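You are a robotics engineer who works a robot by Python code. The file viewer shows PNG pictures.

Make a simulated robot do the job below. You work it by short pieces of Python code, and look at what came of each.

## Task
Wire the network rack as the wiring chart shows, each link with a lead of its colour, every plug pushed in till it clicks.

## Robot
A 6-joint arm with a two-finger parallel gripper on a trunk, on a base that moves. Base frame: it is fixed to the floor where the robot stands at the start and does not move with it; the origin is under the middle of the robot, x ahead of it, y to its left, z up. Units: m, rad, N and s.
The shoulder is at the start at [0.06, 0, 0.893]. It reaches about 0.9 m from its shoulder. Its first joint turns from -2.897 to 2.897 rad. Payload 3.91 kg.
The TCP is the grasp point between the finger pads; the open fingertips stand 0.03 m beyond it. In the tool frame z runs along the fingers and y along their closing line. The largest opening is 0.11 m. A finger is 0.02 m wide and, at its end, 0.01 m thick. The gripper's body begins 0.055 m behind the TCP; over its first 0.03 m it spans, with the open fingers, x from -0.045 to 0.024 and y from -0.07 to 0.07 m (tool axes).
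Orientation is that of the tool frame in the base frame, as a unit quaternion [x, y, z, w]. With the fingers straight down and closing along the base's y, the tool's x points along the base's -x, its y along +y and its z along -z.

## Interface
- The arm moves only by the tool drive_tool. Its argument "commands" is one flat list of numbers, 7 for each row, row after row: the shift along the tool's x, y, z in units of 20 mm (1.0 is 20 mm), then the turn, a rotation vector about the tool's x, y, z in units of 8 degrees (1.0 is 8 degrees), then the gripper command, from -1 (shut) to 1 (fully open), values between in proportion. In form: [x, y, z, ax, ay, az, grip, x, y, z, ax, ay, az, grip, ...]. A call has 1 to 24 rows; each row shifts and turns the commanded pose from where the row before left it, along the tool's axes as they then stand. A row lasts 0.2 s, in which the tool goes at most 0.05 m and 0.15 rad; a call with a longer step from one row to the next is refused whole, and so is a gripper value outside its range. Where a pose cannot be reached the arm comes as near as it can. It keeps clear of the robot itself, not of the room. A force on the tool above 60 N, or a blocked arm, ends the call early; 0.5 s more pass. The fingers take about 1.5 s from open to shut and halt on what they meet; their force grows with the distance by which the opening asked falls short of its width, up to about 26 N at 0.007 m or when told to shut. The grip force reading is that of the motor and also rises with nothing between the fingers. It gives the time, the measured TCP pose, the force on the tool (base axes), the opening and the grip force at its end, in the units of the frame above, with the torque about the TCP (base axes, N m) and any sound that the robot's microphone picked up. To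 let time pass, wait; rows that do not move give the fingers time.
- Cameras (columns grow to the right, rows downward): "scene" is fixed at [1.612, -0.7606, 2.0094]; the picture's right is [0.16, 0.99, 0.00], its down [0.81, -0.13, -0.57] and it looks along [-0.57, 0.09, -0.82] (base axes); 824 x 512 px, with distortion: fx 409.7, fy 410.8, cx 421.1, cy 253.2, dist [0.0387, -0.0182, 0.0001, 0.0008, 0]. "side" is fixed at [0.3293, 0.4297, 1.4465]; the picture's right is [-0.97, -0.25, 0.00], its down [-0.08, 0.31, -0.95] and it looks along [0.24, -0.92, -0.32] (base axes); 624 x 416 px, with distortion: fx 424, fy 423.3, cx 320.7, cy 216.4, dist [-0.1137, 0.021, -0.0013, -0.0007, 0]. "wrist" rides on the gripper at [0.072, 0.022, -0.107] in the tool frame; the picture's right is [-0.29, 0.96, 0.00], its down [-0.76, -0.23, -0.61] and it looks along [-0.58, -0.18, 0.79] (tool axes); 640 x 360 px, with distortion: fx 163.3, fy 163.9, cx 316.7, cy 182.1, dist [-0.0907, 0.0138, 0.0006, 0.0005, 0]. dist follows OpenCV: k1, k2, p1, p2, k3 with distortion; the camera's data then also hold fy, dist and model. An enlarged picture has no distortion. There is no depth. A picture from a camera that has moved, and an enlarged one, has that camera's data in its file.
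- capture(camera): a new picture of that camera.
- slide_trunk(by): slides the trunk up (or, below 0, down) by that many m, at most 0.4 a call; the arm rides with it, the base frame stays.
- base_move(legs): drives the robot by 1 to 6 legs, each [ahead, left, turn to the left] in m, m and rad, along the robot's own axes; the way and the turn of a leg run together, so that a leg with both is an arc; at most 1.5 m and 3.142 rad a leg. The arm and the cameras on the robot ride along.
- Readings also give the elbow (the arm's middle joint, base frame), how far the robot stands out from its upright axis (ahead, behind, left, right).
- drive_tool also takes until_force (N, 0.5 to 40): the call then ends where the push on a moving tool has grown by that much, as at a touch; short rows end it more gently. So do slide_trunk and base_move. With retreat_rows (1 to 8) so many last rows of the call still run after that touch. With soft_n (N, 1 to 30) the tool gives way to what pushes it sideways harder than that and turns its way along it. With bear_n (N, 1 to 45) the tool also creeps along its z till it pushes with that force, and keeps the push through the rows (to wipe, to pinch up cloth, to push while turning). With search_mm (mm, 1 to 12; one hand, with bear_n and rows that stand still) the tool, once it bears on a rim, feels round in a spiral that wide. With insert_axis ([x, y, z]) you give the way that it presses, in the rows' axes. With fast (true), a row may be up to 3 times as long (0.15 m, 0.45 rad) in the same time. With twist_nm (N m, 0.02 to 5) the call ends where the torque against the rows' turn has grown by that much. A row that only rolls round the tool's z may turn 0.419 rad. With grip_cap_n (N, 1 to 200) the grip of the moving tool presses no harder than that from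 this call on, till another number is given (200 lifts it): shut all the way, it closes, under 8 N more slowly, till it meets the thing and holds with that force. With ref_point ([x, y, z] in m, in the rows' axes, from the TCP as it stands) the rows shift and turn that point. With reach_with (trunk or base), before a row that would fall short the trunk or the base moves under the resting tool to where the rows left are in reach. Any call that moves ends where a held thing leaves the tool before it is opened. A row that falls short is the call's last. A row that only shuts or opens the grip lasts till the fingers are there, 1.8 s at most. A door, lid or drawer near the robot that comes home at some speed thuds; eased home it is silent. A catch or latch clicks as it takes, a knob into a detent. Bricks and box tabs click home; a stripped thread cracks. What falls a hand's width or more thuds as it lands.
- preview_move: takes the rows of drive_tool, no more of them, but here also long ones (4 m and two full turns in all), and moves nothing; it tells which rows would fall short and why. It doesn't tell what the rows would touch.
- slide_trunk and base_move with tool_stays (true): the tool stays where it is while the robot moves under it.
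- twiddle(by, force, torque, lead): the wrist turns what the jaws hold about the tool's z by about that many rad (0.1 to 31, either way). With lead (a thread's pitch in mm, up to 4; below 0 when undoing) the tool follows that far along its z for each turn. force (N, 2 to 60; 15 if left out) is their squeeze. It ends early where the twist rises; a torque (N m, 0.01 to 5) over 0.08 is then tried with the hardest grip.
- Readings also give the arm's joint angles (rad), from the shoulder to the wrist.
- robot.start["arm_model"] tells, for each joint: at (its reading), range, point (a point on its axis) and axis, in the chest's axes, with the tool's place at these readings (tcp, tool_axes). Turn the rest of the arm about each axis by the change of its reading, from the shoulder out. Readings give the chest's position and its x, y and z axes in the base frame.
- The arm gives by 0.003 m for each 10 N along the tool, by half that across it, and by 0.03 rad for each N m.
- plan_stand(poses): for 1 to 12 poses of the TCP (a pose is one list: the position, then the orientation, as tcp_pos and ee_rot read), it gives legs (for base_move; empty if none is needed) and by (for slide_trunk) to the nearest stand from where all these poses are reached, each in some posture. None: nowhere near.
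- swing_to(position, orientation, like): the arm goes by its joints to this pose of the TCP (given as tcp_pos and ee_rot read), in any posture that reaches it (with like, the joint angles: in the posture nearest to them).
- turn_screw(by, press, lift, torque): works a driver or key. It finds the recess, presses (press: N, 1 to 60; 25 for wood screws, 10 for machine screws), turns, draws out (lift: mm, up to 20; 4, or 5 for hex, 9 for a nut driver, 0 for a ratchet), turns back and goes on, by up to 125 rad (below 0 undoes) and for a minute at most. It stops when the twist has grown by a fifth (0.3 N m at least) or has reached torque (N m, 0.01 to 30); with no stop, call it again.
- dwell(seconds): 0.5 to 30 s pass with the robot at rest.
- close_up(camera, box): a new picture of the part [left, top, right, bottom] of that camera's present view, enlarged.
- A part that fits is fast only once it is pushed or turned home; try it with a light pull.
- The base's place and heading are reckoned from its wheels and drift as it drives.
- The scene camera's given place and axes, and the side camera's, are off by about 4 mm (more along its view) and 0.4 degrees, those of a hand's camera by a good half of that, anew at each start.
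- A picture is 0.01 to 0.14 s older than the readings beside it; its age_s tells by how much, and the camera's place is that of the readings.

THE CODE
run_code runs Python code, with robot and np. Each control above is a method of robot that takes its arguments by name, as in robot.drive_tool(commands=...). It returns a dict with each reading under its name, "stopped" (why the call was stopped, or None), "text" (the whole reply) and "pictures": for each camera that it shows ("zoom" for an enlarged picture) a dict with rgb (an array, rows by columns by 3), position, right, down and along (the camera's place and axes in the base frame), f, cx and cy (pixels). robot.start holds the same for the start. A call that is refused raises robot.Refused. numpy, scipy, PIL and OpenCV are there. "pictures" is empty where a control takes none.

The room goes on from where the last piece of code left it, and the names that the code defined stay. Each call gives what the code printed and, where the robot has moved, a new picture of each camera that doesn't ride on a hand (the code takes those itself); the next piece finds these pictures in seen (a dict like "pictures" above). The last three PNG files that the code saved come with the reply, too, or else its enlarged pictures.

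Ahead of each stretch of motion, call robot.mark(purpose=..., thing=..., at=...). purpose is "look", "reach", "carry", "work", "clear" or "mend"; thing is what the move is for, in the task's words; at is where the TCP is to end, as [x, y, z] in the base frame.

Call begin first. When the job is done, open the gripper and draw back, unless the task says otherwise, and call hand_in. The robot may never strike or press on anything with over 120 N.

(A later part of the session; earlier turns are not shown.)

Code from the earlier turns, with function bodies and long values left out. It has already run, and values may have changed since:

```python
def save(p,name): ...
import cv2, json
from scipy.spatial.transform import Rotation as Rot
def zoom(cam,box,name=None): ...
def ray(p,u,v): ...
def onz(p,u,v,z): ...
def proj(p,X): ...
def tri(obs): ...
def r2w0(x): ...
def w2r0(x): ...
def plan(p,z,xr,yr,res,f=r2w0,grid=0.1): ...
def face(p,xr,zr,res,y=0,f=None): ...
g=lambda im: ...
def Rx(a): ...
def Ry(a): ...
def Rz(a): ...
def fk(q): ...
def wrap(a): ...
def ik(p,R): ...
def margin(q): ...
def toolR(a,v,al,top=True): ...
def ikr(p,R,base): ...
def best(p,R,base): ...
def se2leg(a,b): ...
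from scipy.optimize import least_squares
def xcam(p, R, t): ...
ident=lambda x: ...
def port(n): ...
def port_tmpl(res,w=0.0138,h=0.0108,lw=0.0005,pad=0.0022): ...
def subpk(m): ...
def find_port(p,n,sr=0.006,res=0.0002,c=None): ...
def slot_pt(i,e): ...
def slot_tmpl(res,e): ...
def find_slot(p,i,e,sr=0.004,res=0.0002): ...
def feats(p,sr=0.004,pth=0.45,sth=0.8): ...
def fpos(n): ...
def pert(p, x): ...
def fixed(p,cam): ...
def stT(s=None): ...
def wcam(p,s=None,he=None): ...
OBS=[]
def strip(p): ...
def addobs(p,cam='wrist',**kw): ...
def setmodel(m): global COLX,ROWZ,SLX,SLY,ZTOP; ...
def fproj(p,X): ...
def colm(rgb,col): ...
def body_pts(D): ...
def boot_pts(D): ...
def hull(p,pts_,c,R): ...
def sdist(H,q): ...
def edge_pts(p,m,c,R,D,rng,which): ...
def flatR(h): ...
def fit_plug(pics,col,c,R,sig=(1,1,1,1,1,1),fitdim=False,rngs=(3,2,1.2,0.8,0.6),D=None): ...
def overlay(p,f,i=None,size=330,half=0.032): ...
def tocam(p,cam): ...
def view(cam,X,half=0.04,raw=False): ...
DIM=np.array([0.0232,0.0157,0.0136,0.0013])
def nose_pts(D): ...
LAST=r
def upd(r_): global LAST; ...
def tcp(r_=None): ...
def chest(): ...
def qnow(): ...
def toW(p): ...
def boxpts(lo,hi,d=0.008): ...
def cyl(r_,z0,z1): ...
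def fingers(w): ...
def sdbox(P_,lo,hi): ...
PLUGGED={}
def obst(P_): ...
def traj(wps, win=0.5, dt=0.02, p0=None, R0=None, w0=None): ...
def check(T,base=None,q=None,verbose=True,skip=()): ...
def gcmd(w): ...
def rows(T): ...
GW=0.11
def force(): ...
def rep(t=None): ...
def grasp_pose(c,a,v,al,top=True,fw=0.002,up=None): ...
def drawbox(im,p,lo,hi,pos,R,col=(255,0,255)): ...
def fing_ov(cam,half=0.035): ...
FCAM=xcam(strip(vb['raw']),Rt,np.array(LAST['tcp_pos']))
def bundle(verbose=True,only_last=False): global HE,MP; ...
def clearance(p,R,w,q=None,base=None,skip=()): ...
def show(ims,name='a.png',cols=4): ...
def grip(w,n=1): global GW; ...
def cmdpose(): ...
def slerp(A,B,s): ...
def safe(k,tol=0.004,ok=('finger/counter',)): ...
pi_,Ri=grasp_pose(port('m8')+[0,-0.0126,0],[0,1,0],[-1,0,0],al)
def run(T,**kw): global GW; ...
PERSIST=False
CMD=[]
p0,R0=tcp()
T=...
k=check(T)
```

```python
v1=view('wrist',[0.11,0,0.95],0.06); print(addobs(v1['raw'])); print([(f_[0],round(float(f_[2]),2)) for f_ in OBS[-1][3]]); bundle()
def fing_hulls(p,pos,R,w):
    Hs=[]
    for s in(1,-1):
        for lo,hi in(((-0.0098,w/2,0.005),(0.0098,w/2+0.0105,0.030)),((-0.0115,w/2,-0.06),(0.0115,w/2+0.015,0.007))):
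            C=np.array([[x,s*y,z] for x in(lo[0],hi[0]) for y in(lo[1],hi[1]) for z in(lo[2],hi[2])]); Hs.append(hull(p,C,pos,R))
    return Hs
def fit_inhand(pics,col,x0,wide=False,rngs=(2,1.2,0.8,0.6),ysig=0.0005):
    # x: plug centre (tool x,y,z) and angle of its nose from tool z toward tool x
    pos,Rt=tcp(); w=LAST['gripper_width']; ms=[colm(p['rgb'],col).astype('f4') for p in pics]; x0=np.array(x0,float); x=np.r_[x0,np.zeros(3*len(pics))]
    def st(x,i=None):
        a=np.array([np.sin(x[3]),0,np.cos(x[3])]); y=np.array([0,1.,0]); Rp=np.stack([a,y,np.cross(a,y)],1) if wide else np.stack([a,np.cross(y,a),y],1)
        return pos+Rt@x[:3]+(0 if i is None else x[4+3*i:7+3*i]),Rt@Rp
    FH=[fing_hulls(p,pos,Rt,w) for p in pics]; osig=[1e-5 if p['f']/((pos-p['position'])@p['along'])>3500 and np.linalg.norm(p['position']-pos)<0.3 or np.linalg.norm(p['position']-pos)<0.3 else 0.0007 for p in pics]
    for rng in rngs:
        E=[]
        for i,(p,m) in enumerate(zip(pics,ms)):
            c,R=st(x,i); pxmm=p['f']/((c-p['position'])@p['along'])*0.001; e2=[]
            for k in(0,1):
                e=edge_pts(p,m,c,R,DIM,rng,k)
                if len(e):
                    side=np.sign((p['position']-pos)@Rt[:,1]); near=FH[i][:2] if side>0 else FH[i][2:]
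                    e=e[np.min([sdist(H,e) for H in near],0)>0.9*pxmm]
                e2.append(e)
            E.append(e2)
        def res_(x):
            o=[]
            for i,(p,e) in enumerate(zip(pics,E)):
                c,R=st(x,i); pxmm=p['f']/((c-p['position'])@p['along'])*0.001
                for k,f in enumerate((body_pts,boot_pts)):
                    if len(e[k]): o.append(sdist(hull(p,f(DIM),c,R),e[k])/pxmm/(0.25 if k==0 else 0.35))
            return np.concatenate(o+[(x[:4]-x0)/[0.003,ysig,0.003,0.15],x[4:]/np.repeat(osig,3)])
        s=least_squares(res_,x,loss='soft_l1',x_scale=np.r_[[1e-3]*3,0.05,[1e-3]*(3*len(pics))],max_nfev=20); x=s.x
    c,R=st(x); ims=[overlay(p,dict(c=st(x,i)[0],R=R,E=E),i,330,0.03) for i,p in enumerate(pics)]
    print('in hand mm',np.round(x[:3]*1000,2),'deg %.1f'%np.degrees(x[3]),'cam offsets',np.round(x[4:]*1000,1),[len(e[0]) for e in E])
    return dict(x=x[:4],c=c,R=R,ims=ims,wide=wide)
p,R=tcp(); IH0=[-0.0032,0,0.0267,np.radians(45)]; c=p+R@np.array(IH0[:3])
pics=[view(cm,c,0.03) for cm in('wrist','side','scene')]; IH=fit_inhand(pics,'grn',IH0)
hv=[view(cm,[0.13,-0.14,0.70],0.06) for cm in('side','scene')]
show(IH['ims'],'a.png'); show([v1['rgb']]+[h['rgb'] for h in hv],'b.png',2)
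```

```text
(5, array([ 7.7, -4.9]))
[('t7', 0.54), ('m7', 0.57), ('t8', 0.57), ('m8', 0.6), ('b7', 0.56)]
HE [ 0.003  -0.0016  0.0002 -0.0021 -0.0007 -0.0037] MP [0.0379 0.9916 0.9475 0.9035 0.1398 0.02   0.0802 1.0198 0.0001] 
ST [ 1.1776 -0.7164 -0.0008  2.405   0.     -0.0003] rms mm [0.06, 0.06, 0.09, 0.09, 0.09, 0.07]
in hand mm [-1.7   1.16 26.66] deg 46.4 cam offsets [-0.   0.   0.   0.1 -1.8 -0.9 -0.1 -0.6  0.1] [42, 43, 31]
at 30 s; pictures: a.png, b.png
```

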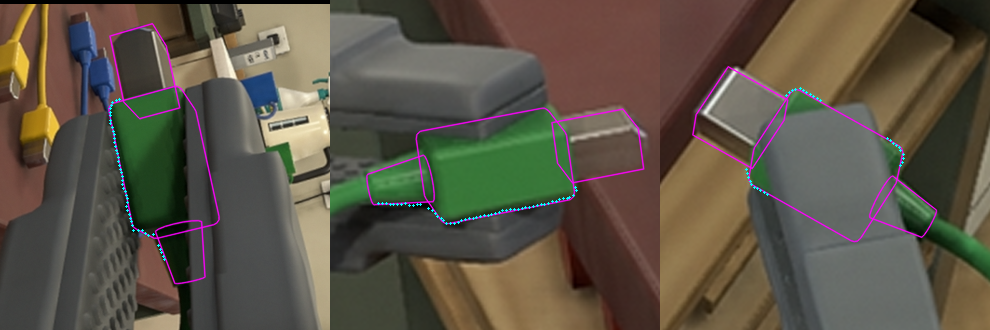

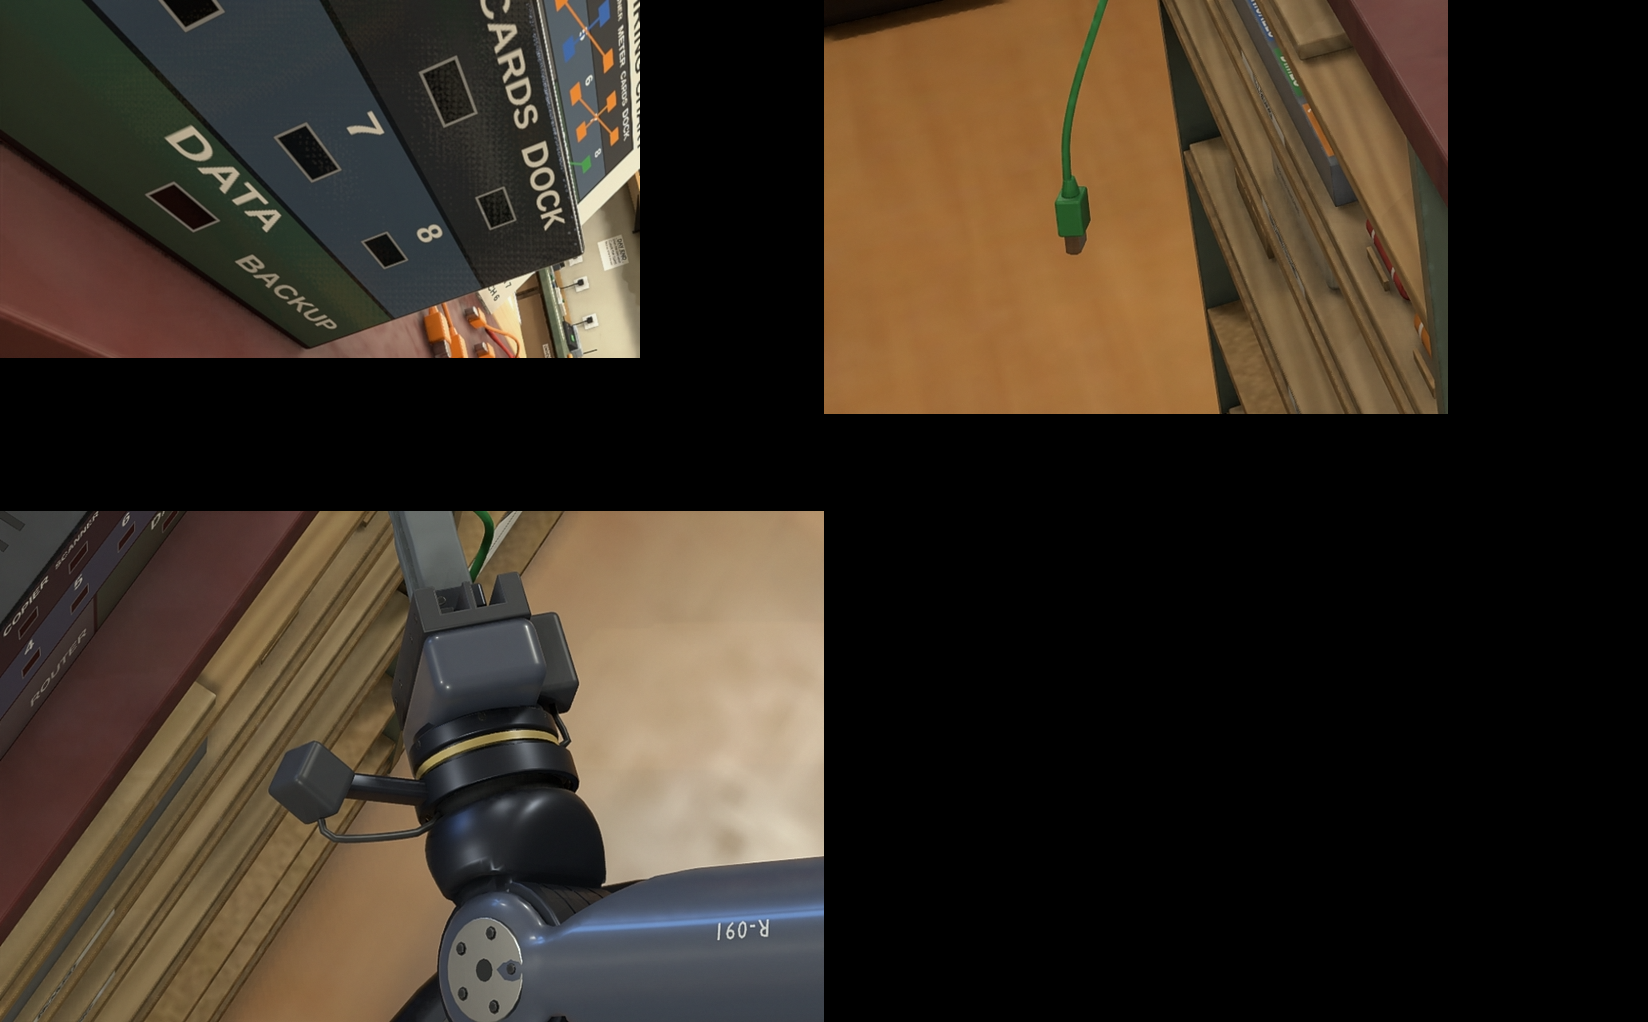

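```python
def edge_pts(p,m,c,R,D,rng,which):
    Hs=[hull(p,f(D),c,R) for f in(body_pts,boot_pts,nose_pts)]; H=Hs[which]; pxmm=p['f']/((c-p['position'])@p['along'])*0.001
    e=np.roll(H,-1,0)-H; L=np.linalg.norm(e,axis=1); cs=np.r_[0,np.cumsum(L)]; s=np.arange(0,cs[-1],0.7*pxmm); i=np.searchsorted(cs,s,'right')-1
    q=H[i]+e[i]*((s-cs[i])/L[i])[:,None]; n=np.stack([e[i,1],-e[i,0]],1)/L[i,None]
    ok=sdist(Hs[1-which],q)>0.8*pxmm
    if which==0:
        if (p['position']-c)@R[:,0]>D[0]/2: ok&=sdist(Hs[2],q)>0.3*pxmm
    else: ok&=np.linalg.norm(q-fproj(p,(c+R@[-D[0]/2-0.011,0,0])[None]),axis=1)>3.6*pxmm
    q,n=q[ok],n[ok]
    if len(q)==0: return q
    w=max(2,int(0.6*pxmm*2)); K=int(rng*pxmm*2)+w; t=np.arange(-K,K+1)*0.5; S=q[:,None]+n[:,None]*t[None,:,None]
    v=cv2.remap(m,S[...,0].astype('f4'),S[...,1].astype('f4'),cv2.INTER_LINEAR,borderMode=cv2.BORDER_CONSTANT,borderValue=np.nan)
    ker=np.r_[np.ones(w),0,-np.ones(w)]/w; sc=np.stack([np.correlate(a,ker,'valid') for a in v]); sc=np.nan_to_num(sc,nan=-1); k=np.argmax(sc*(1-0.25*(t[w:-w]/t[-1])**2),1); good=sc[np.arange(len(k)),k]>0.4
    return (q+n*t[k+w][:,None])[good]
def ihR(x,wide):
    a=np.array([np.sin(x[3]),0,np.cos(x[3])]); y=np.array([0,1.,0]); return np.stack([a,y,np.cross(a,y)],1) if wide else np.stack([a,np.cross(y,a),y],1)
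def fit_inhand(pics,col,x0,wide=False,rngs=(2,1.2,0.8,0.6),sig=(0.002,0.0001,0.002,0.06)):
    pos,Rt=tcp(); w=LAST['gripper_width']; ms=[colm(p['rgb'],col).astype('f4') for p in pics]; x0=np.array(x0,float); x=np.r_[x0,np.zeros(3*len(pics))]
    def st(x,i=None): return pos+Rt@x[:3]+(0 if i is None else x[4+3*i:7+3*i]),Rt@ihR(x,wide)
    FH=[fing_hulls(p,pos,Rt,w) for p in pics]; isw=[np.linalg.norm(p['position']-pos)<0.3 for p in pics]; osig=[1e-4 if a else 0.0007 for a in isw]
    for rng in rngs:
        E=[]
        for i,(p,m) in enumerate(zip(pics,ms)):
            c,R=st(x,i); pxmm=p['f']/((c-p['position'])@p['along'])*0.001; e2=[]
            for k in(0,1):
                e=edge_pts(p,m,c,R,DIM,rng,k)
                if len(e):
                    side=np.sign((p['position']-pos)@Rt[:,1]); near=FH[i] if (isw[i] and k==0) else (FH[i][:2] if side>0 else FH[i][2:])
                    e=e[np.min([sdist(H,e) for H in near],0)>0.9*pxmm]
                e2.append(e)
            E.append(e2)
        def res_(x):
            o=[]
            for i,(p,e) in enumerate(zip(pics,E)):
                c,R=st(x,i); pxmm=p['f']/((c-p['position'])@p['along'])*0.001
                for k,f in enumerate((body_pts,boot_pts)):
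                    if len(e[k]): o.append(sdist(hull(p,f(DIM),c,R),e[k])/pxmm/(0.35 if k==0 else 0.8))
            return np.concatenate(o+[(x[:4]-x0)/sig,x[4:]/np.repeat(osig,3)])
        s=least_squares(res_,x,loss='soft_l1',x_scale=np.r_[[1e-3]*3,0.05,[1e-3]*(3*len(pics))],max_nfev=20); x=s.x
    c,R=st(x); ims=[overlay(p,dict(c=st(x,i)[0],R=R,E=E),i,330,0.03) for i,p in enumerate(pics)]
    print('in hand mm',np.round(x[:3]*1000,2),'deg %.1f'%np.degrees(x[3]),'cam offsets',np.round(x[4:]*1000,1),[len(e[0]) for e in E])
    return dict(x=x[:4],c=c,R=R,ims=ims,wide=wide)
def ins_pose(IH,n,v,y):
    # tool pose that puts the plug's centre at depth y before port n; v: side from which the hand comes
    Rt=toolR([0,1,0],v,abs(IH['x'][3]),IH['x'][3]>0); return port(n)+[0,y,0]-Rt@IH['x'][:3],Rt
def aim_ov(cam,n,IH,size=500):
    p,R=tcp(); c=p+R@IH['x'][:3]; v=view(cam,port(n)+[0,-0.012,0],0.025); im=v['rgb'].copy(); q=dict(v); q['rgb']=im
    drawbox(im,v,(-0.0069,0,-0.0054),(0.0069,0,0.0054),port(n),np.eye(3),(0,255,255))
    return overlay(q,dict(c=c,R=R@ihR(IH['x'],IH['wide'])),None,size,0.036)
IH=fit_inhand(pics,'grn',[-0.0022,0,0.0258,np.radians(45)]); show(IH['ims'],'b.png')
VL=[-1,0,0]; pp,Ri=ins_pose(IH,'m8',VL,-0.0301)
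p0,R0=tcp(); Rw,tw=stT(); CMD=[Rw@p0+tw,Rw@R0]; PERSIST=True
T=traj([(pp+[0,-0.025,0.003],Ri,0,0.12),(pp,Ri,0,0.05)],win=0.4); k=check(T)
if safe(k):
    run(T); p,R=tcp(); print('plug-port mm',(p+R@IH['x'][:3]-port('m8'))*1000)
    show([aim_ov(cm,'m8',IH) for cm in('wrist','side','scene')],'a.png')
```

```text
in hand mm [-1.93  0.15 27.63] deg 45.6 cam offsets [ 0.   0.   0.1 -0.2 -1.6  0.4 -0.4 -0.5 -0.1] [23, 59, 41]
rows 7 limit margin 0.35 max dq 0.09 min|j5| 1.29 q end [ 1.27  0.4   2.14 -1.97  1.31 -2.12] 
  clear [((0.0197, 7), 'body/counter'), ((0.0199, 7), 'finger/rack'), ((0.0465, 7), 'cam/rack'), ((0.051, 7), 'finger/counter'), ((0.0694, 7), 'body/rack')]
t 31.9 tcp [ 0.1116 -0.0483  0.946 ] F [-0.5  0.5  0.2] w 0.0129 gf 26.1 stop None | err mm [-0.1 -0.3 -1.3] deg [-0.08  0.18  0.07]
   > joints allow a turn about the tool's z of: [5.061, -0.873]
plug-port mm [ -0.0855 -30.3503  -1.3937]
at 32 s; pictures: scene, side, b.png, a.png
```

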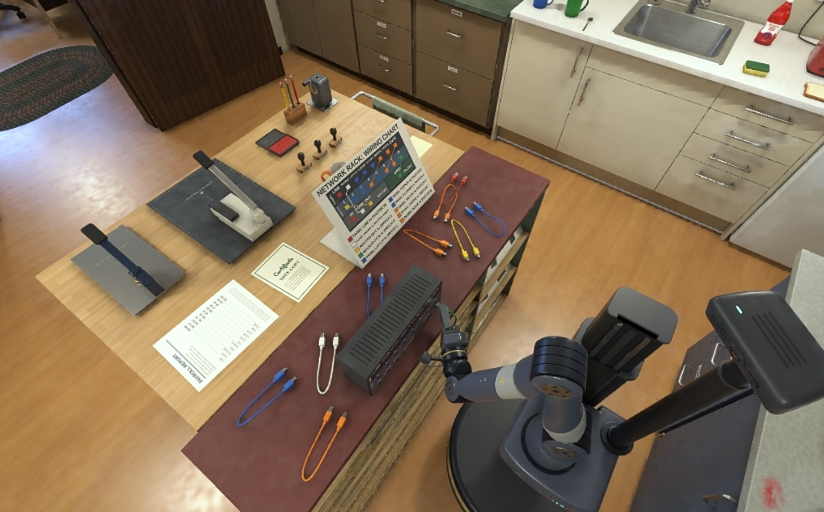

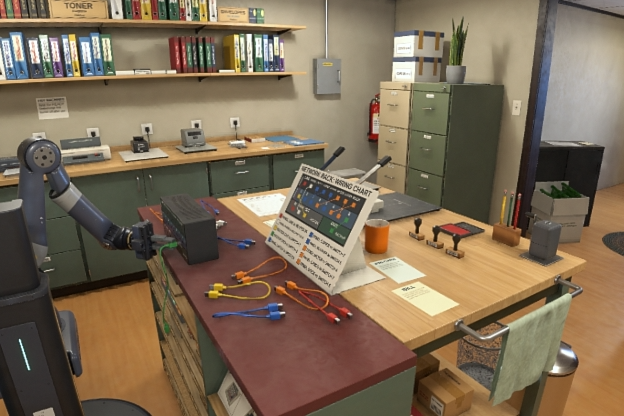

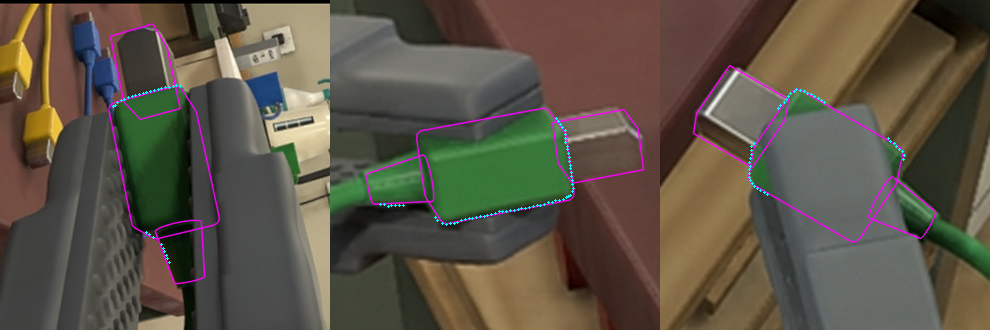

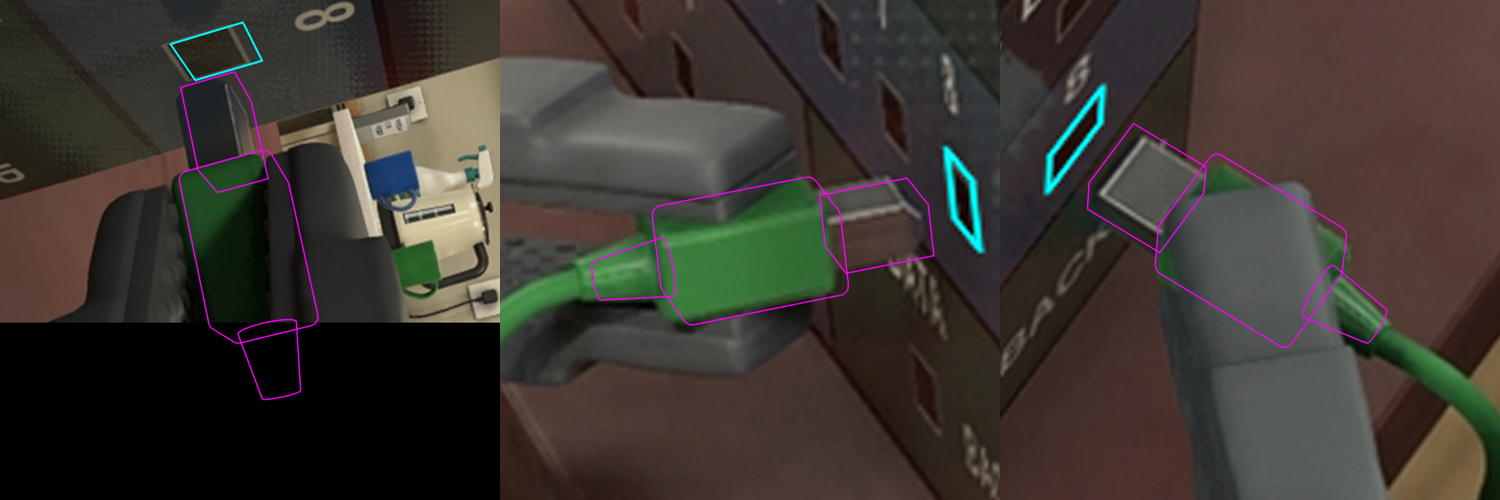

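```python
def fresh():
    # tool pose that belongs to the newest wrist picture
    w=robot.capture(camera='wrist'); return w
w_=fresh(); print(w_.keys(),w_['text'])
def fit_aim(n,col,IH,cams=('wrist','side','scene'),rngs=(2.5,1.5,0.8,0.6),name='a.png',sig=(0.0015,0.0001,0.0015,0.04)):
    pos,Rt=tcp(); w=LAST['gripper_width']; wide=IH['wide']; x0=np.array(IH['x']); c=pos+Rt@x0[:3]
    pics=[view(cm,c+[0,0.006,0],0.03) for cm in cams]; ms=[colm(p['rgb'],col).astype('f4') for p in pics]
    pv=view('wrist',port(n),0.055); F=[f for f in feats(pv,pth=0.42) if isinstance(f[0],str) and f[0] not in PLUGGED]
    X=np.array([fpos(f[0]) for f in F]); UV=np.array([f[1] for f in F])
    def tool(x): return pos+x[4:7],Rot.from_rotvec(x[7:10]).as_matrix()@Rt
    def wc(p,x):
        D=Rot.from_rotvec(x[7:10]).as_matrix(); q=dict(p); q['position']=pos+x[4:7]+D@(p['position']-pos)
        for k in('right','down','along'): q[k]=D@p[k]
        return q
    def st(x): p_,R_=tool(x); return p_+R_@x[:3],R_@ihR(x,wide)
    x=np.r_[x0,np.zeros(6)]
    for rng in rngs:
        E=[]; c,R=st(x); p_,R_=tool(x)
        for cm,p,m in zip(cams,pics,ms):
            p=wc(p,x) if cm=='wrist' else p; pxmm=p['f']/((c-p['position'])@p['along'])*0.001; e2=[]; FH=fing_hulls(p,p_,R_,w)
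            for k in(0,1):
                e=edge_pts(p,m,c,R,DIM,rng,k)
                if len(e):
                    side=np.sign((p['position']-pos)@Rt[:,1]); near=FH if (cm=='wrist' and k==0) else (FH[:2] if side>0 else FH[2:])
                    e=e[np.min([sdist(H,e) for H in near],0)>0.9*pxmm]
                e2.append(e)
            E.append(e2)
        def res_(x):
            o=[]; c,R=st(x)
            for cm,p,e in zip(cams,pics,E):
                p=wc(p,x) if cm=='wrist' else p; pxmm=p['f']/((c-p['position'])@p['along'])*0.001
                for k,f in enumerate((body_pts,boot_pts)):
                    if len(e[k]): o.append(sdist(hull(p,f(DIM),c,R),e[k])/pxmm/(0.5 if k==0 else 1.0))
            if len(F): o.append(((fproj(wc(pv,x),X)-UV)*np.linalg.norm(X-pv['position'],axis=1)[:,None]/pv['f']/0.00015).ravel())
            return np.concatenate(o+[(x[:4]-x0)/sig,x[4:7]/0.001,x[7:10]/0.005])
        s=least_squares(res_,x,loss='soft_l1',x_scale=np.r_[[1e-3]*3,0.05,[1e-3]*3,[0.01]*3],max_nfev=20); x=s.x
    c,R=st(x); ims=[]
    for i,(cm,p) in enumerate(zip(cams,pics)):
        q=dict(wc(p,x) if cm=='wrist' else p); q['rgb']=g(p['rgb']); drawbox(q['rgb'],q,(-0.0069,0,-0.0054),(0.0069,0,0.0054),port(n),np.eye(3),(0,255,255)); ims.append(overlay(q,dict(c=c,R=R,E=E),i,400,0.036))
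    if name: show(ims,name)
    tip=c+R[:,0]*0.0251-port(n)
    print('aim: tip-port mm',np.round(tip*1000,1),'nose dir',np.round(R[:,0],3),'wide dir',np.round(R[:,1],3),'| in hand',np.round(x[:3]*1000,1),'%.1f'%np.degrees(x[3]),'| tool corr',np.round(x[4:7]*1000,1),np.round(np.degrees(x[7:10]),2),[f[0] for f in F],[len(e[0]) for e in E])
    return dict(x=x[:4],wide=wide,c=c,R=R,tip=tip,dp=x[4:7],dr=x[7:10],pv=pv,F=F,ims=ims)
A=fit_aim('m8','grn',IH); save(A['pv'],'b.png')
```

```text
dict_keys(['stopped', 'text', 'taken', 'pictures']) taken
aim: tip-port mm [-0.9 -6.1 -1.9] nose dir [0.003 1.    0.006] wide dir [-1.     0.003  0.001] | in hand [-1.9 -1.9 27.5] 45.1 | tool corr [-0.8 -0.9  1.2] [ 0.4  -0.14  0.31] ['m6', 't7', 'm7', 't8', 'm8', 'b7'] [20, 61, 39]
at 36 s; pictures: a.png, b.png
```

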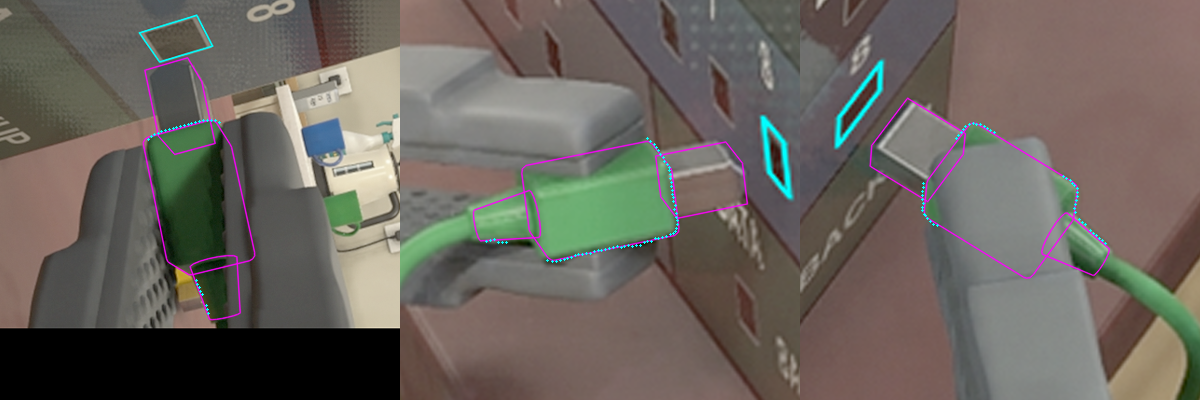

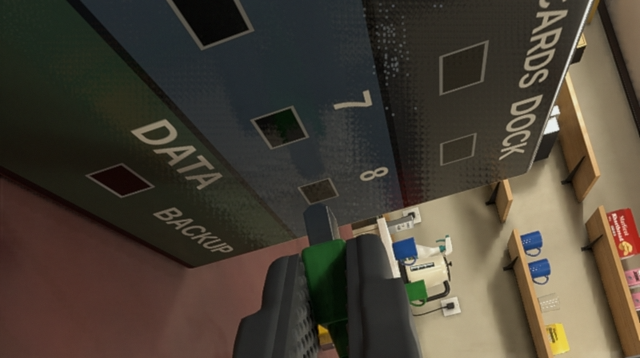

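```python
def camR(p):
    U,_,Vt=np.linalg.svd(np.stack([p['right'],p['down'],p['along']],1)); return U@Vt
MR=camR(FCAM); MT=np.array(FCAM['position']); print(MT,MR)
def live():
    p=robot.capture(camera='wrist')['pictures']['wrist']; Rt=camR(p)@MR.T; pos=np.array(p['position'])-Rt@MT
    LAST['tcp_pos']=list(pos); LAST['ee_rot']=list(Rot.from_matrix(Rt).as_quat()); return tcp()
print(tcp()[0],cmdpose()[0])
import time
for i in range(4): print(live()[0],np.degrees(Rot.from_matrix(tcp()[1]@cmdpose()[1].T).as_rotvec())); time.sleep(0.5)
A=fit_aim('m8','grn',IH)
```

```text
[ 0.0722  0.0212 -0.1077] [[-0.2914 -0.7591 -0.5822]
 [ 0.9566 -0.2314 -0.177 ]
 [-0.0003 -0.6085  0.7936]]
[ 0.1116 -0.0483  0.946 ] [ 0.1117 -0.048   0.9473]
[ 0.1125 -0.047   0.9446] [-0.0932  0.0133  0.0759]
[ 0.1125 -0.047   0.9446] [-0.093   0.0142  0.0727]
[ 0.1125 -0.047   0.9446] [-0.0903  0.0144  0.0727]
[ 0.1125 -0.047   0.9446] [-0.0935  0.0137  0.0743]
aim: tip-port mm [-1.  -6.2 -1.8] nose dir [0.006 1.    0.005] wide dir [-1.     0.006 -0.002] | in hand [-2.2 -0.4 25.9] 44.9 | tool corr [-0.8 -0.9  1.3] [ 0.36 -0.14  0.29] ['m6', 't7', 'm7', 't8', 'm8', 'b7'] [18, 59, 39]
at 41 s; pictures: a.png
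```

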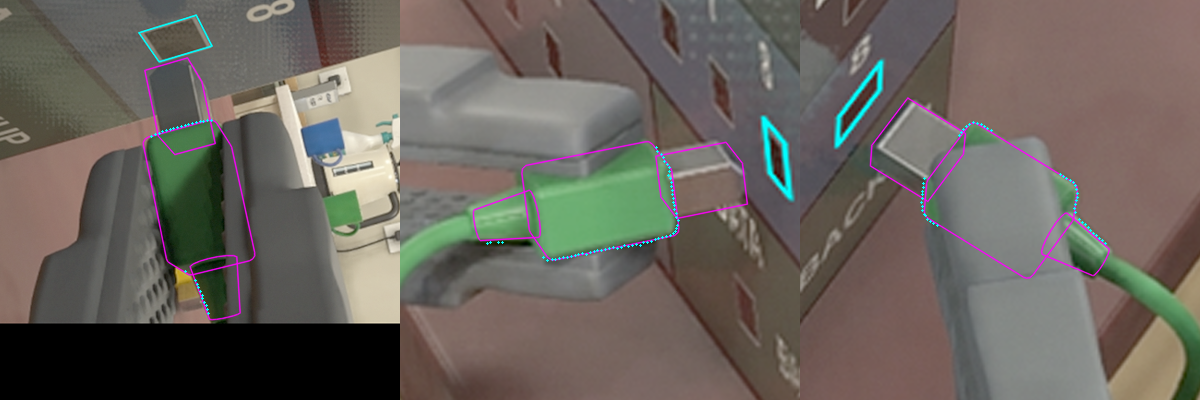

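```python
for i in range(4):
    upd(robot.dwell(seconds=0.5)); a=tcp(); Rt=Rot.from_quat(LAST['ee_rot']).as_matrix(); pw_=robot.capture(camera='wrist')['pictures']['wrist']
    print(LAST['time'],a[0],np.degrees(Rot.from_matrix(a[1]@cmdpose()[1].T).as_rotvec()),Rt.T@(pw_['position']-np.array(LAST['tcp_pos'])),LAST['joint angles'],force(),LAST.get('mean force'))
print(LAST['text'])
A=fit_aim('m8','grn',IH)
show([view('side',[0.13,-0.08,0.75],0.12)['rgb']],'b.png')
```

```text
41.9 [ 0.1118 -0.0483  0.9457] [-0.0772  0.182   0.0702] [ 0.0726  0.0197 -0.1063] [1.265, 0.403, 0.0, 2.142, -1.97, 1.311, -2.115] [0.727  0.3893 0.0998] [-0.03, 0.33, -0.4]
42.4 [ 0.1118 -0.0483  0.9457] [-0.0772  0.182   0.0702] [ 0.0726  0.0197 -0.1063] [1.265, 0.403, 0.0, 2.142, -1.97, 1.311, -2.115] [-0.6922  0.317   0.9002] [0.04, -0.24, -0.04]
42.9 [ 0.1118 -0.0483  0.9457] [-0.0772  0.182   0.0702] [ 0.0726  0.0197 -0.1063] [1.265, 0.403, 0.0, 2.142, -1.97, 1.311, -2.115] [-0.572  -0.1137 -0.3998] [-0.31, 0.1, 0.04]
43.4 [ 0.1118 -0.0483  0.9457] [-0.0772  0.182   0.0702] [ 0.0726  0.0197 -0.1063] [1.265, 0.403, 0.0, 2.142, -1.97, 1.311, -2.115] [-0.5048 -0.1877 -0.2998] [0.43, -0.25, -0.04]
time: 43.4
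tcp_pos: [1.1272, -0.6055, 0.945]
ee_rot: [0.51, -0.491, -0.489, 0.509]
contact_force: [0.5, -0.2, -0.3]
mean force: [0.43, -0.25, -0.04]
wrist_torque: [-0.01, -0.05, 0.01]
gripper_width: 0.0129
grip_force: 25.7
joint angles: [1.265, 0.403, 0.0, 2.142, -1.97, 1.311, -2.115]
elbow: [1.4026, -0.4464, 1.2401]
trunk travel left (down, up): [-0.333, 0.257]
robot x, y, heading: [1.4048, -0.3018, -0.739]
stands out: [0.296, 0.296, 0.296, 0.439]
chest position: [1.4047, -0.3037, 0.8923]
chest axes: [[0.7397, -0.6729, 0.0001], [0.6729, 0.7397, 0.0003], [-0.0003, -0.0001, 1.0]]
aim: tip-port mm [-0.9 -6.1 -1.9] nose dir [0.004 1.    0.006] wide dir [-1.     0.004  0.001] | in hand [-1.9 -1.6 27.4] 45.0 | tool corr [-0.8 -0.9  1.2] [ 0.41 -0.14  0.31] ['m6', 't7', 'm7', 't8', 'm8', 'b7'] [20, 60, 39]
at 43 s; pictures: scene, side, a.png, b.png
```

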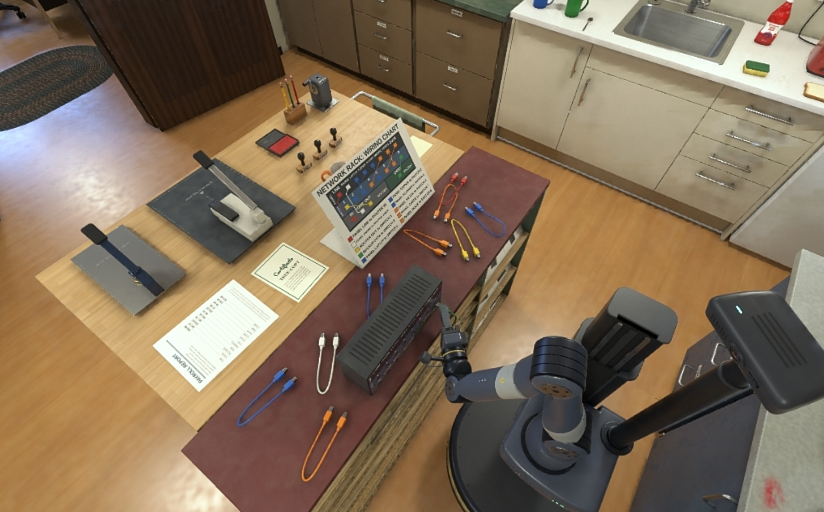

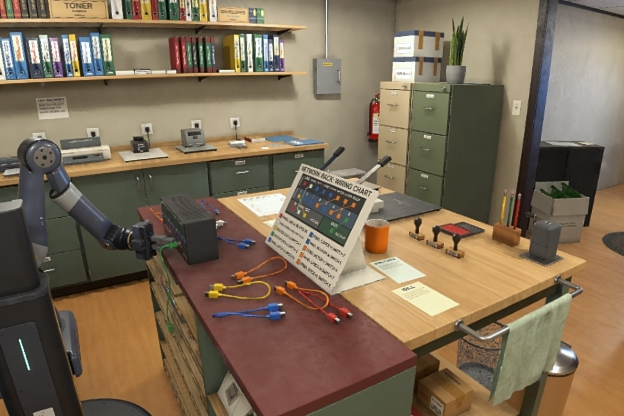

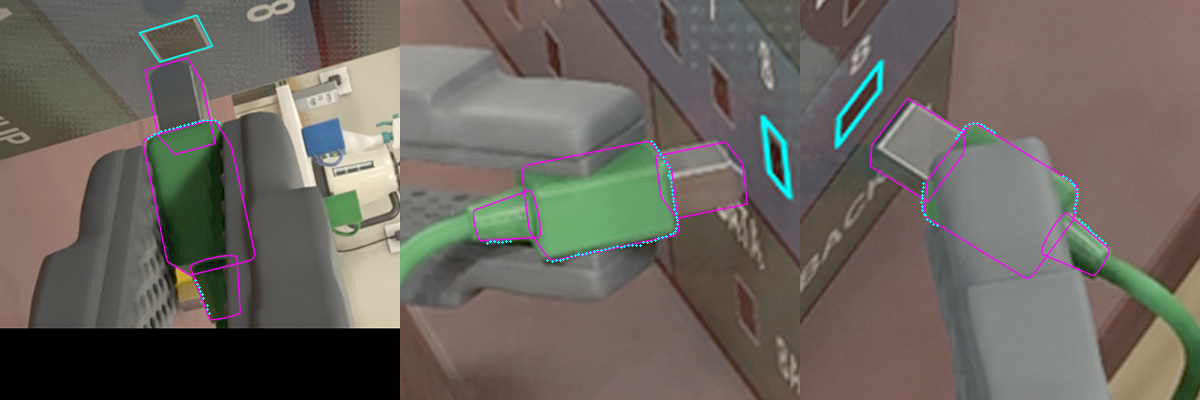

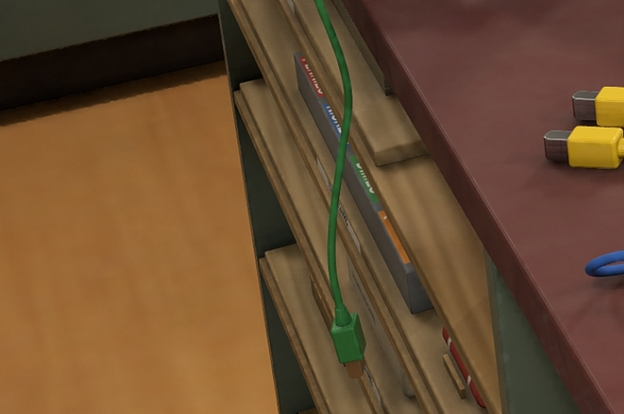

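```python
def rel(ds,w=0,**kw):
    global GW
    R=tcp()[1]; rs=[list(R.T@np.array(d)/0.02)+[0,0,0,gcmd(w)] for d in ds]
    r_=upd(robot.drive_tool(commands=[float(v) for a in rs for v in a],**kw)); GW=w; rep()
    if CMD and not r_['stopped']: CMD[0]=CMD[0]+stT()[0]@np.sum(ds,0)
    else: CMD[:]=[]
    return r_
robot.mark(purpose='work',thing='green plug into SWITCH 8',at=toW(pi_))
e=A['tip']; rel([[-e[0]/2,0.001,-e[2]/2]]*2+[[0,0.002,0]]*10,until_force=10)
live(); A=fit_aim('m8','grn',IH)
```

```text
t 45.8 tcp [ 0.1136 -0.0389  0.9466] F [-0.6  1.6 -5.3] w 0.0129 gf 25.8 stop stopped in row 9: the force on the tool changed by as much as was asked; the commanded pose now lies on the row's line, as far along as the tool got
   > joints allow a turn about the tool's z of: [5.061, -0.873]
   > stopped in row 9: the force on the tool changed by as much as was asked; the commanded pose now lies on the row's line, as far along as the tool got
aim: tip-port mm [ 0.4  3.9 -0.5] nose dir [ 0.002  1.    -0.004] wide dir [-1.     0.002  0.   ] | in hand [-2.5 -0.7 26.7] 44.9 | tool corr [-1.4 -1.7  1.3] [ 0.3  -0.11  0.29] ['m6', 't7', 'm7', 't8', 'b7'] [17, 60, 33]
at 46 s; pictures: scene, side, a.png
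```

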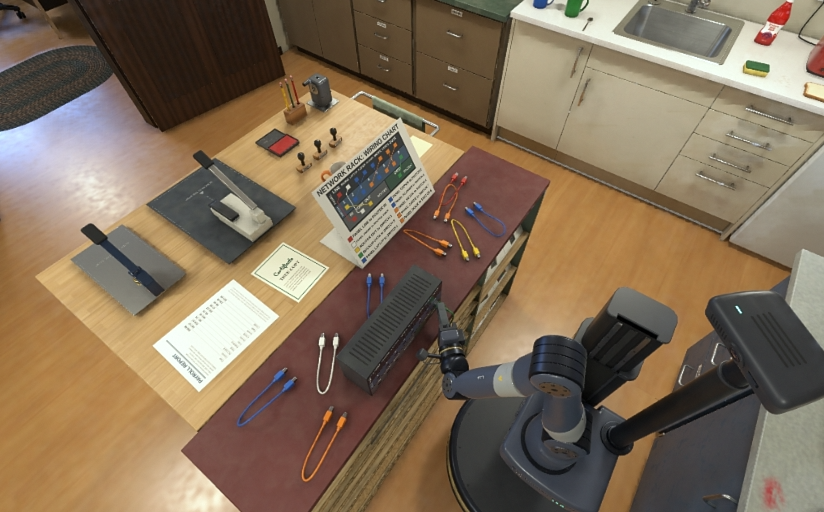

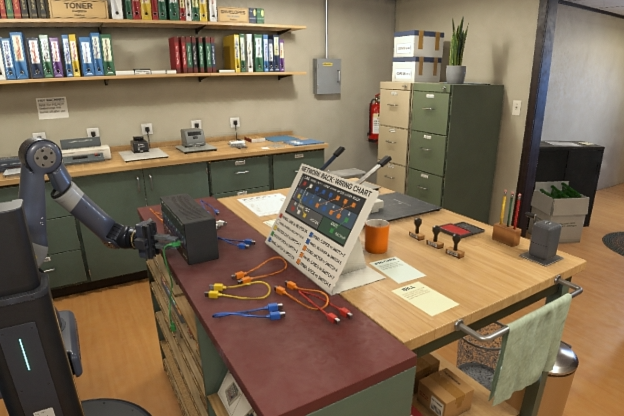

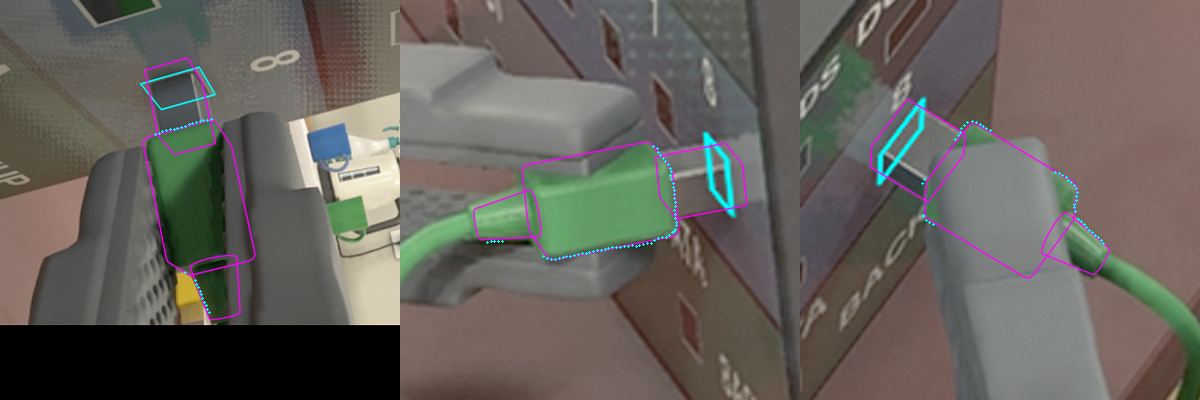

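```python
rel([[0,0.001,-0.0004]]*2+[[0,0.0015,0]]*9,until_force=22)
live(); A=fit_aim('m8','grn',IH)
```

```text
t 48.6 tcp [ 0.114  -0.0273  0.9469] F [ -2.5 -13.6  -2. ] w 0.0129 gf 26.4 stop None
   > joints allow a turn about the tool's z of: [5.061, -0.873]
   > heard: snap
aim: tip-port mm [ 0.4 13.6 -0.8] nose dir [ 0.011  1.    -0.002] wide dir [-1.     0.011  0.006] | in hand [-1.9 -0.2 24.7] 45.4 | tool corr [-0.7 -0.8 -0.9] [0.08 0.39 0.02] ['m6', 't7', 'm7', 't8', 'b7'] [0, 38, 22]
at 49 s; pictures: scene, side, a.png
```

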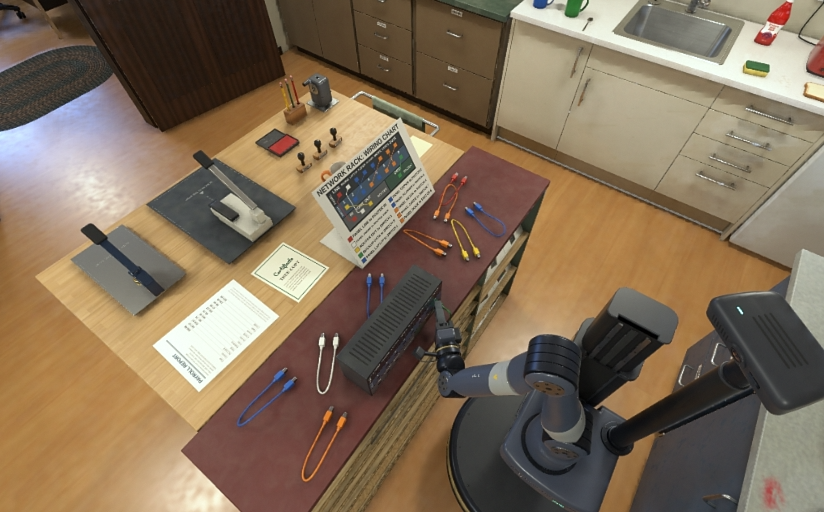

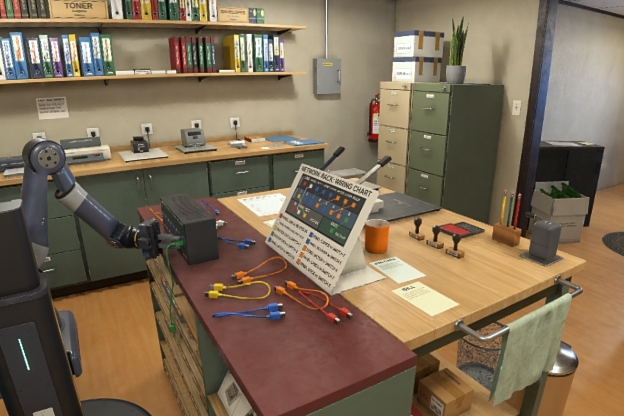

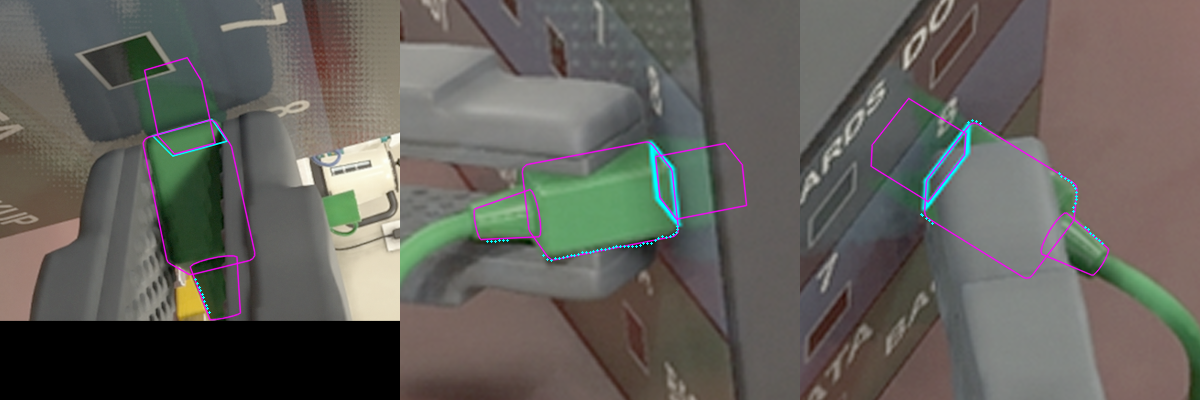

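```python
rel([[0,-0.002,0]]*2+[[0,0,0]]*3)
live(); A=fit_aim('m8','grn',IH,name=None)
hv=[view(cm,[0.13,-0.08,0.66],0.05) for cm in('side','scene')]
show([h['rgb'] for h in hv],'a.png',2); save(robot.capture(camera='wrist')['pictures']['wrist'],'b.png')
```

```text
t 50.3 tcp [ 0.1142 -0.0274  0.9469] F [-0.2 -3.2 -2. ] w 0.0129 gf 26.6 stop None
   > mean force: [2.24, 3.2, -2.5]
   > joints allow a turn about the tool's z of: [5.061, -0.873]
aim: tip-port mm [ 0.2 13.5 -0.7] nose dir [-0.002  1.     0.002] wide dir [-1.    -0.002  0.002] | in hand [-2.5 -1.1 26.2] 45.7 | tool corr [-1.7 -1.5  1.4] [0.21 0.01 0.19] ['m6', 't7', 'm7', 't8', 'b7'] [0, 38, 24]
at 50 s; pictures: scene, side, a.png, b.png
```

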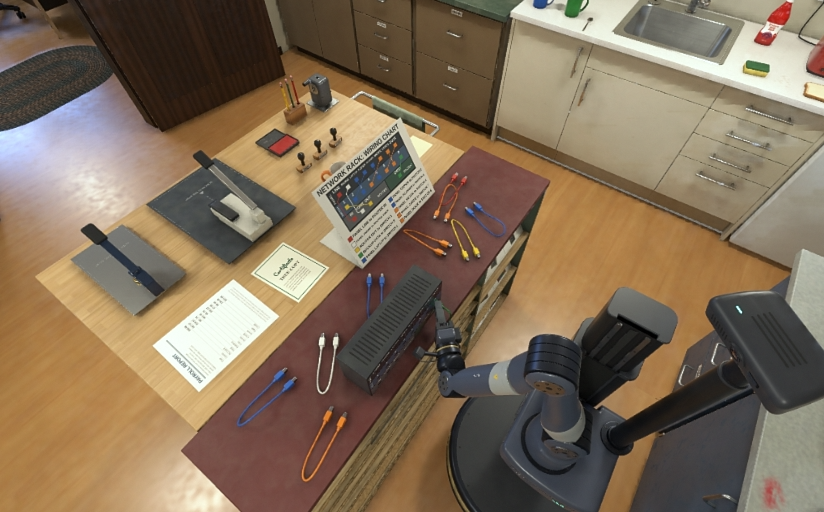

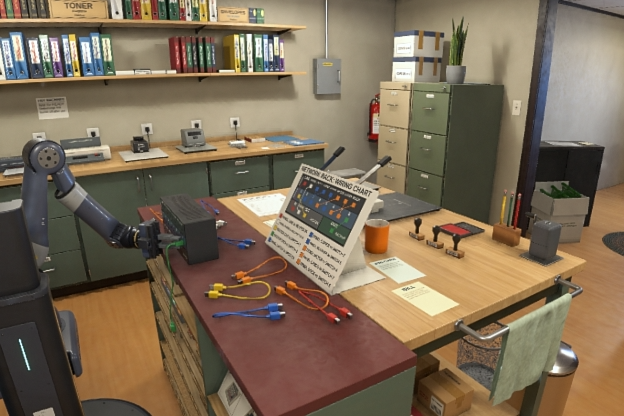

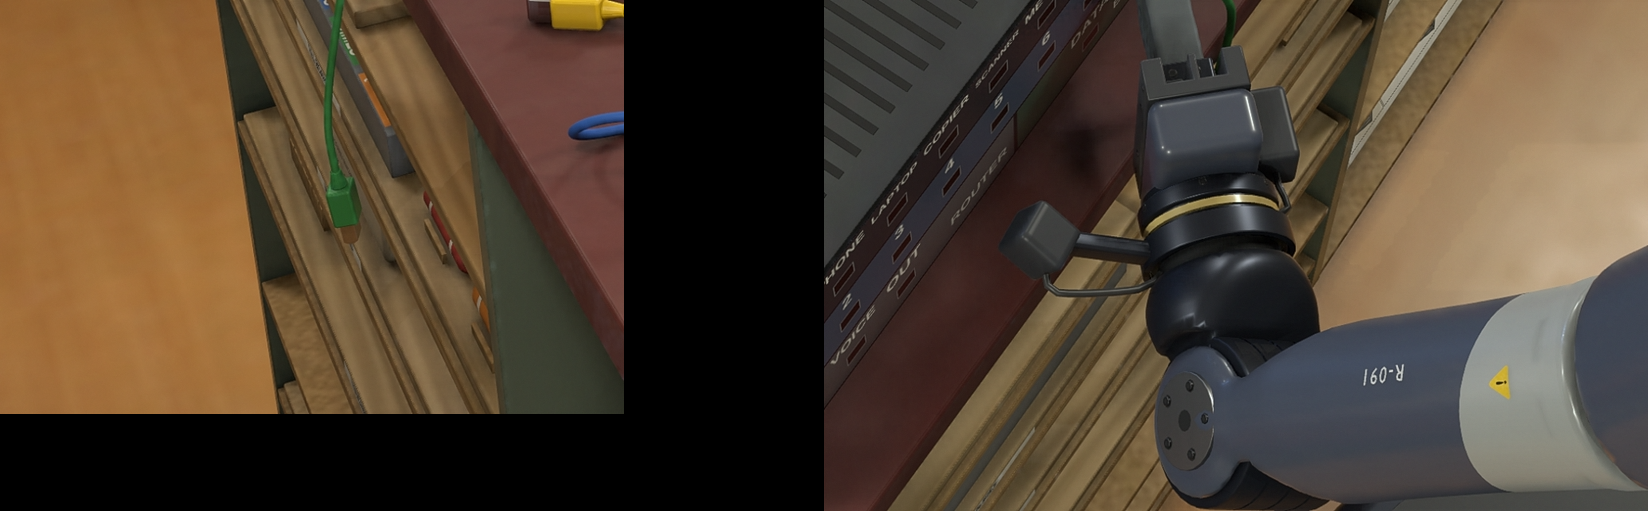

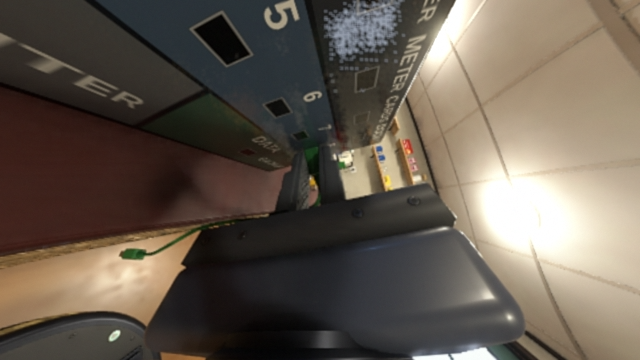

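```python
rel([[0,-0.003,0]]+[[0,0,0]]*2)
live(); A=fit_aim('m8','grn',IH,name=None)
wf=wcam(robot.capture(camera='wrist')['pictures']['wrist'])
c,e=tri([(wf,134,254),(hv[0],343,204)]); print(c,e)
def hangR(roll,a=(0,0,-1)):
    a=np.array(a,float); a/=np.linalg.norm(a); v=np.array([np.cos(roll),np.sin(roll),0]); v-=a*(a@v); v/=np.linalg.norm(v); return np.stack([a,v,np.cross(a,v)],1)
def fit_hang(col,c,cams=('wrist','side','scene'),a=(0,0,-1),rolls=(0,45,90,135),name='a.png'):
    pics=[view(cm,c,0.04) for cm in cams]; out=[]
    for ro in rolls:
        f=fit_plug(pics,col,c,hangR(np.radians(ro),a),sig=(.01,.01,.01,.5,.5,.5),rngs=(6,4,3,2,1.2,0.8)); out.append(f)
        print(ro,f['c'],'a',np.round(f['R'][:,0],2),'wide az %.0f'%(np.degrees(np.arctan2(f['R'][1,1],f['R'][0,1]))),'rms %.3f'%f['rms'],f['n'])
    f=min(out,key=lambda f:(f['rms']+0.02)/(1+sum(f['n']))**2); f['pics']=pics
    if name: show([overlay(p,f,i,400,0.04) for i,p in enumerate(pics)],name)
    return f
H=fit_hang('grn',c,('wrist','side'))
```

```text
t 51.0 tcp [ 0.1145 -0.0275  0.9469] F [0.7 2.5 0.3] w 0.0129 gf 26.0 stop None
   > mean force: [-1.84, -1.65, -1.79]
   > joints allow a turn about the tool's z of: [5.061, -0.873]
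aim: tip-port mm [ 0.3 13.5 -0.7] nose dir [-0.001  1.     0.001] wide dir [-1.    -0.001  0.003] | in hand [-2.3 -0.5 25.3] 45.4 | tool corr [-1.7 -0.2 -1. ] [ 0.14 -0.01  0.07] ['m6', 't7', 'm7', 't8', 'b7'] [1, 41, 24]
[ 0.1441 -0.0681  0.6618] [array([-0. ,  0.1]), array([ 0.2, -0. ])]
0 [ 0.1438 -0.0684  0.6629] a [ 0.01  0.14 -0.99] wide az -18 rms 0.256 [135, 65]
45 [ 0.1446 -0.0677  0.6621] a [-0.14  0.19 -0.97] wide az 71 rms 0.132 [84, 63]
90 [ 0.1446 -0.0677  0.6621] a [-0.14  0.19 -0.97] wide az 71 rms 0.129 [84, 63]
135 [ 0.1438 -0.0686  0.6629] a [-0.    0.09 -1.  ] wide az 158 rms 0.221 [137, 73]
at 51 s; pictures: scene, side, a.png
```

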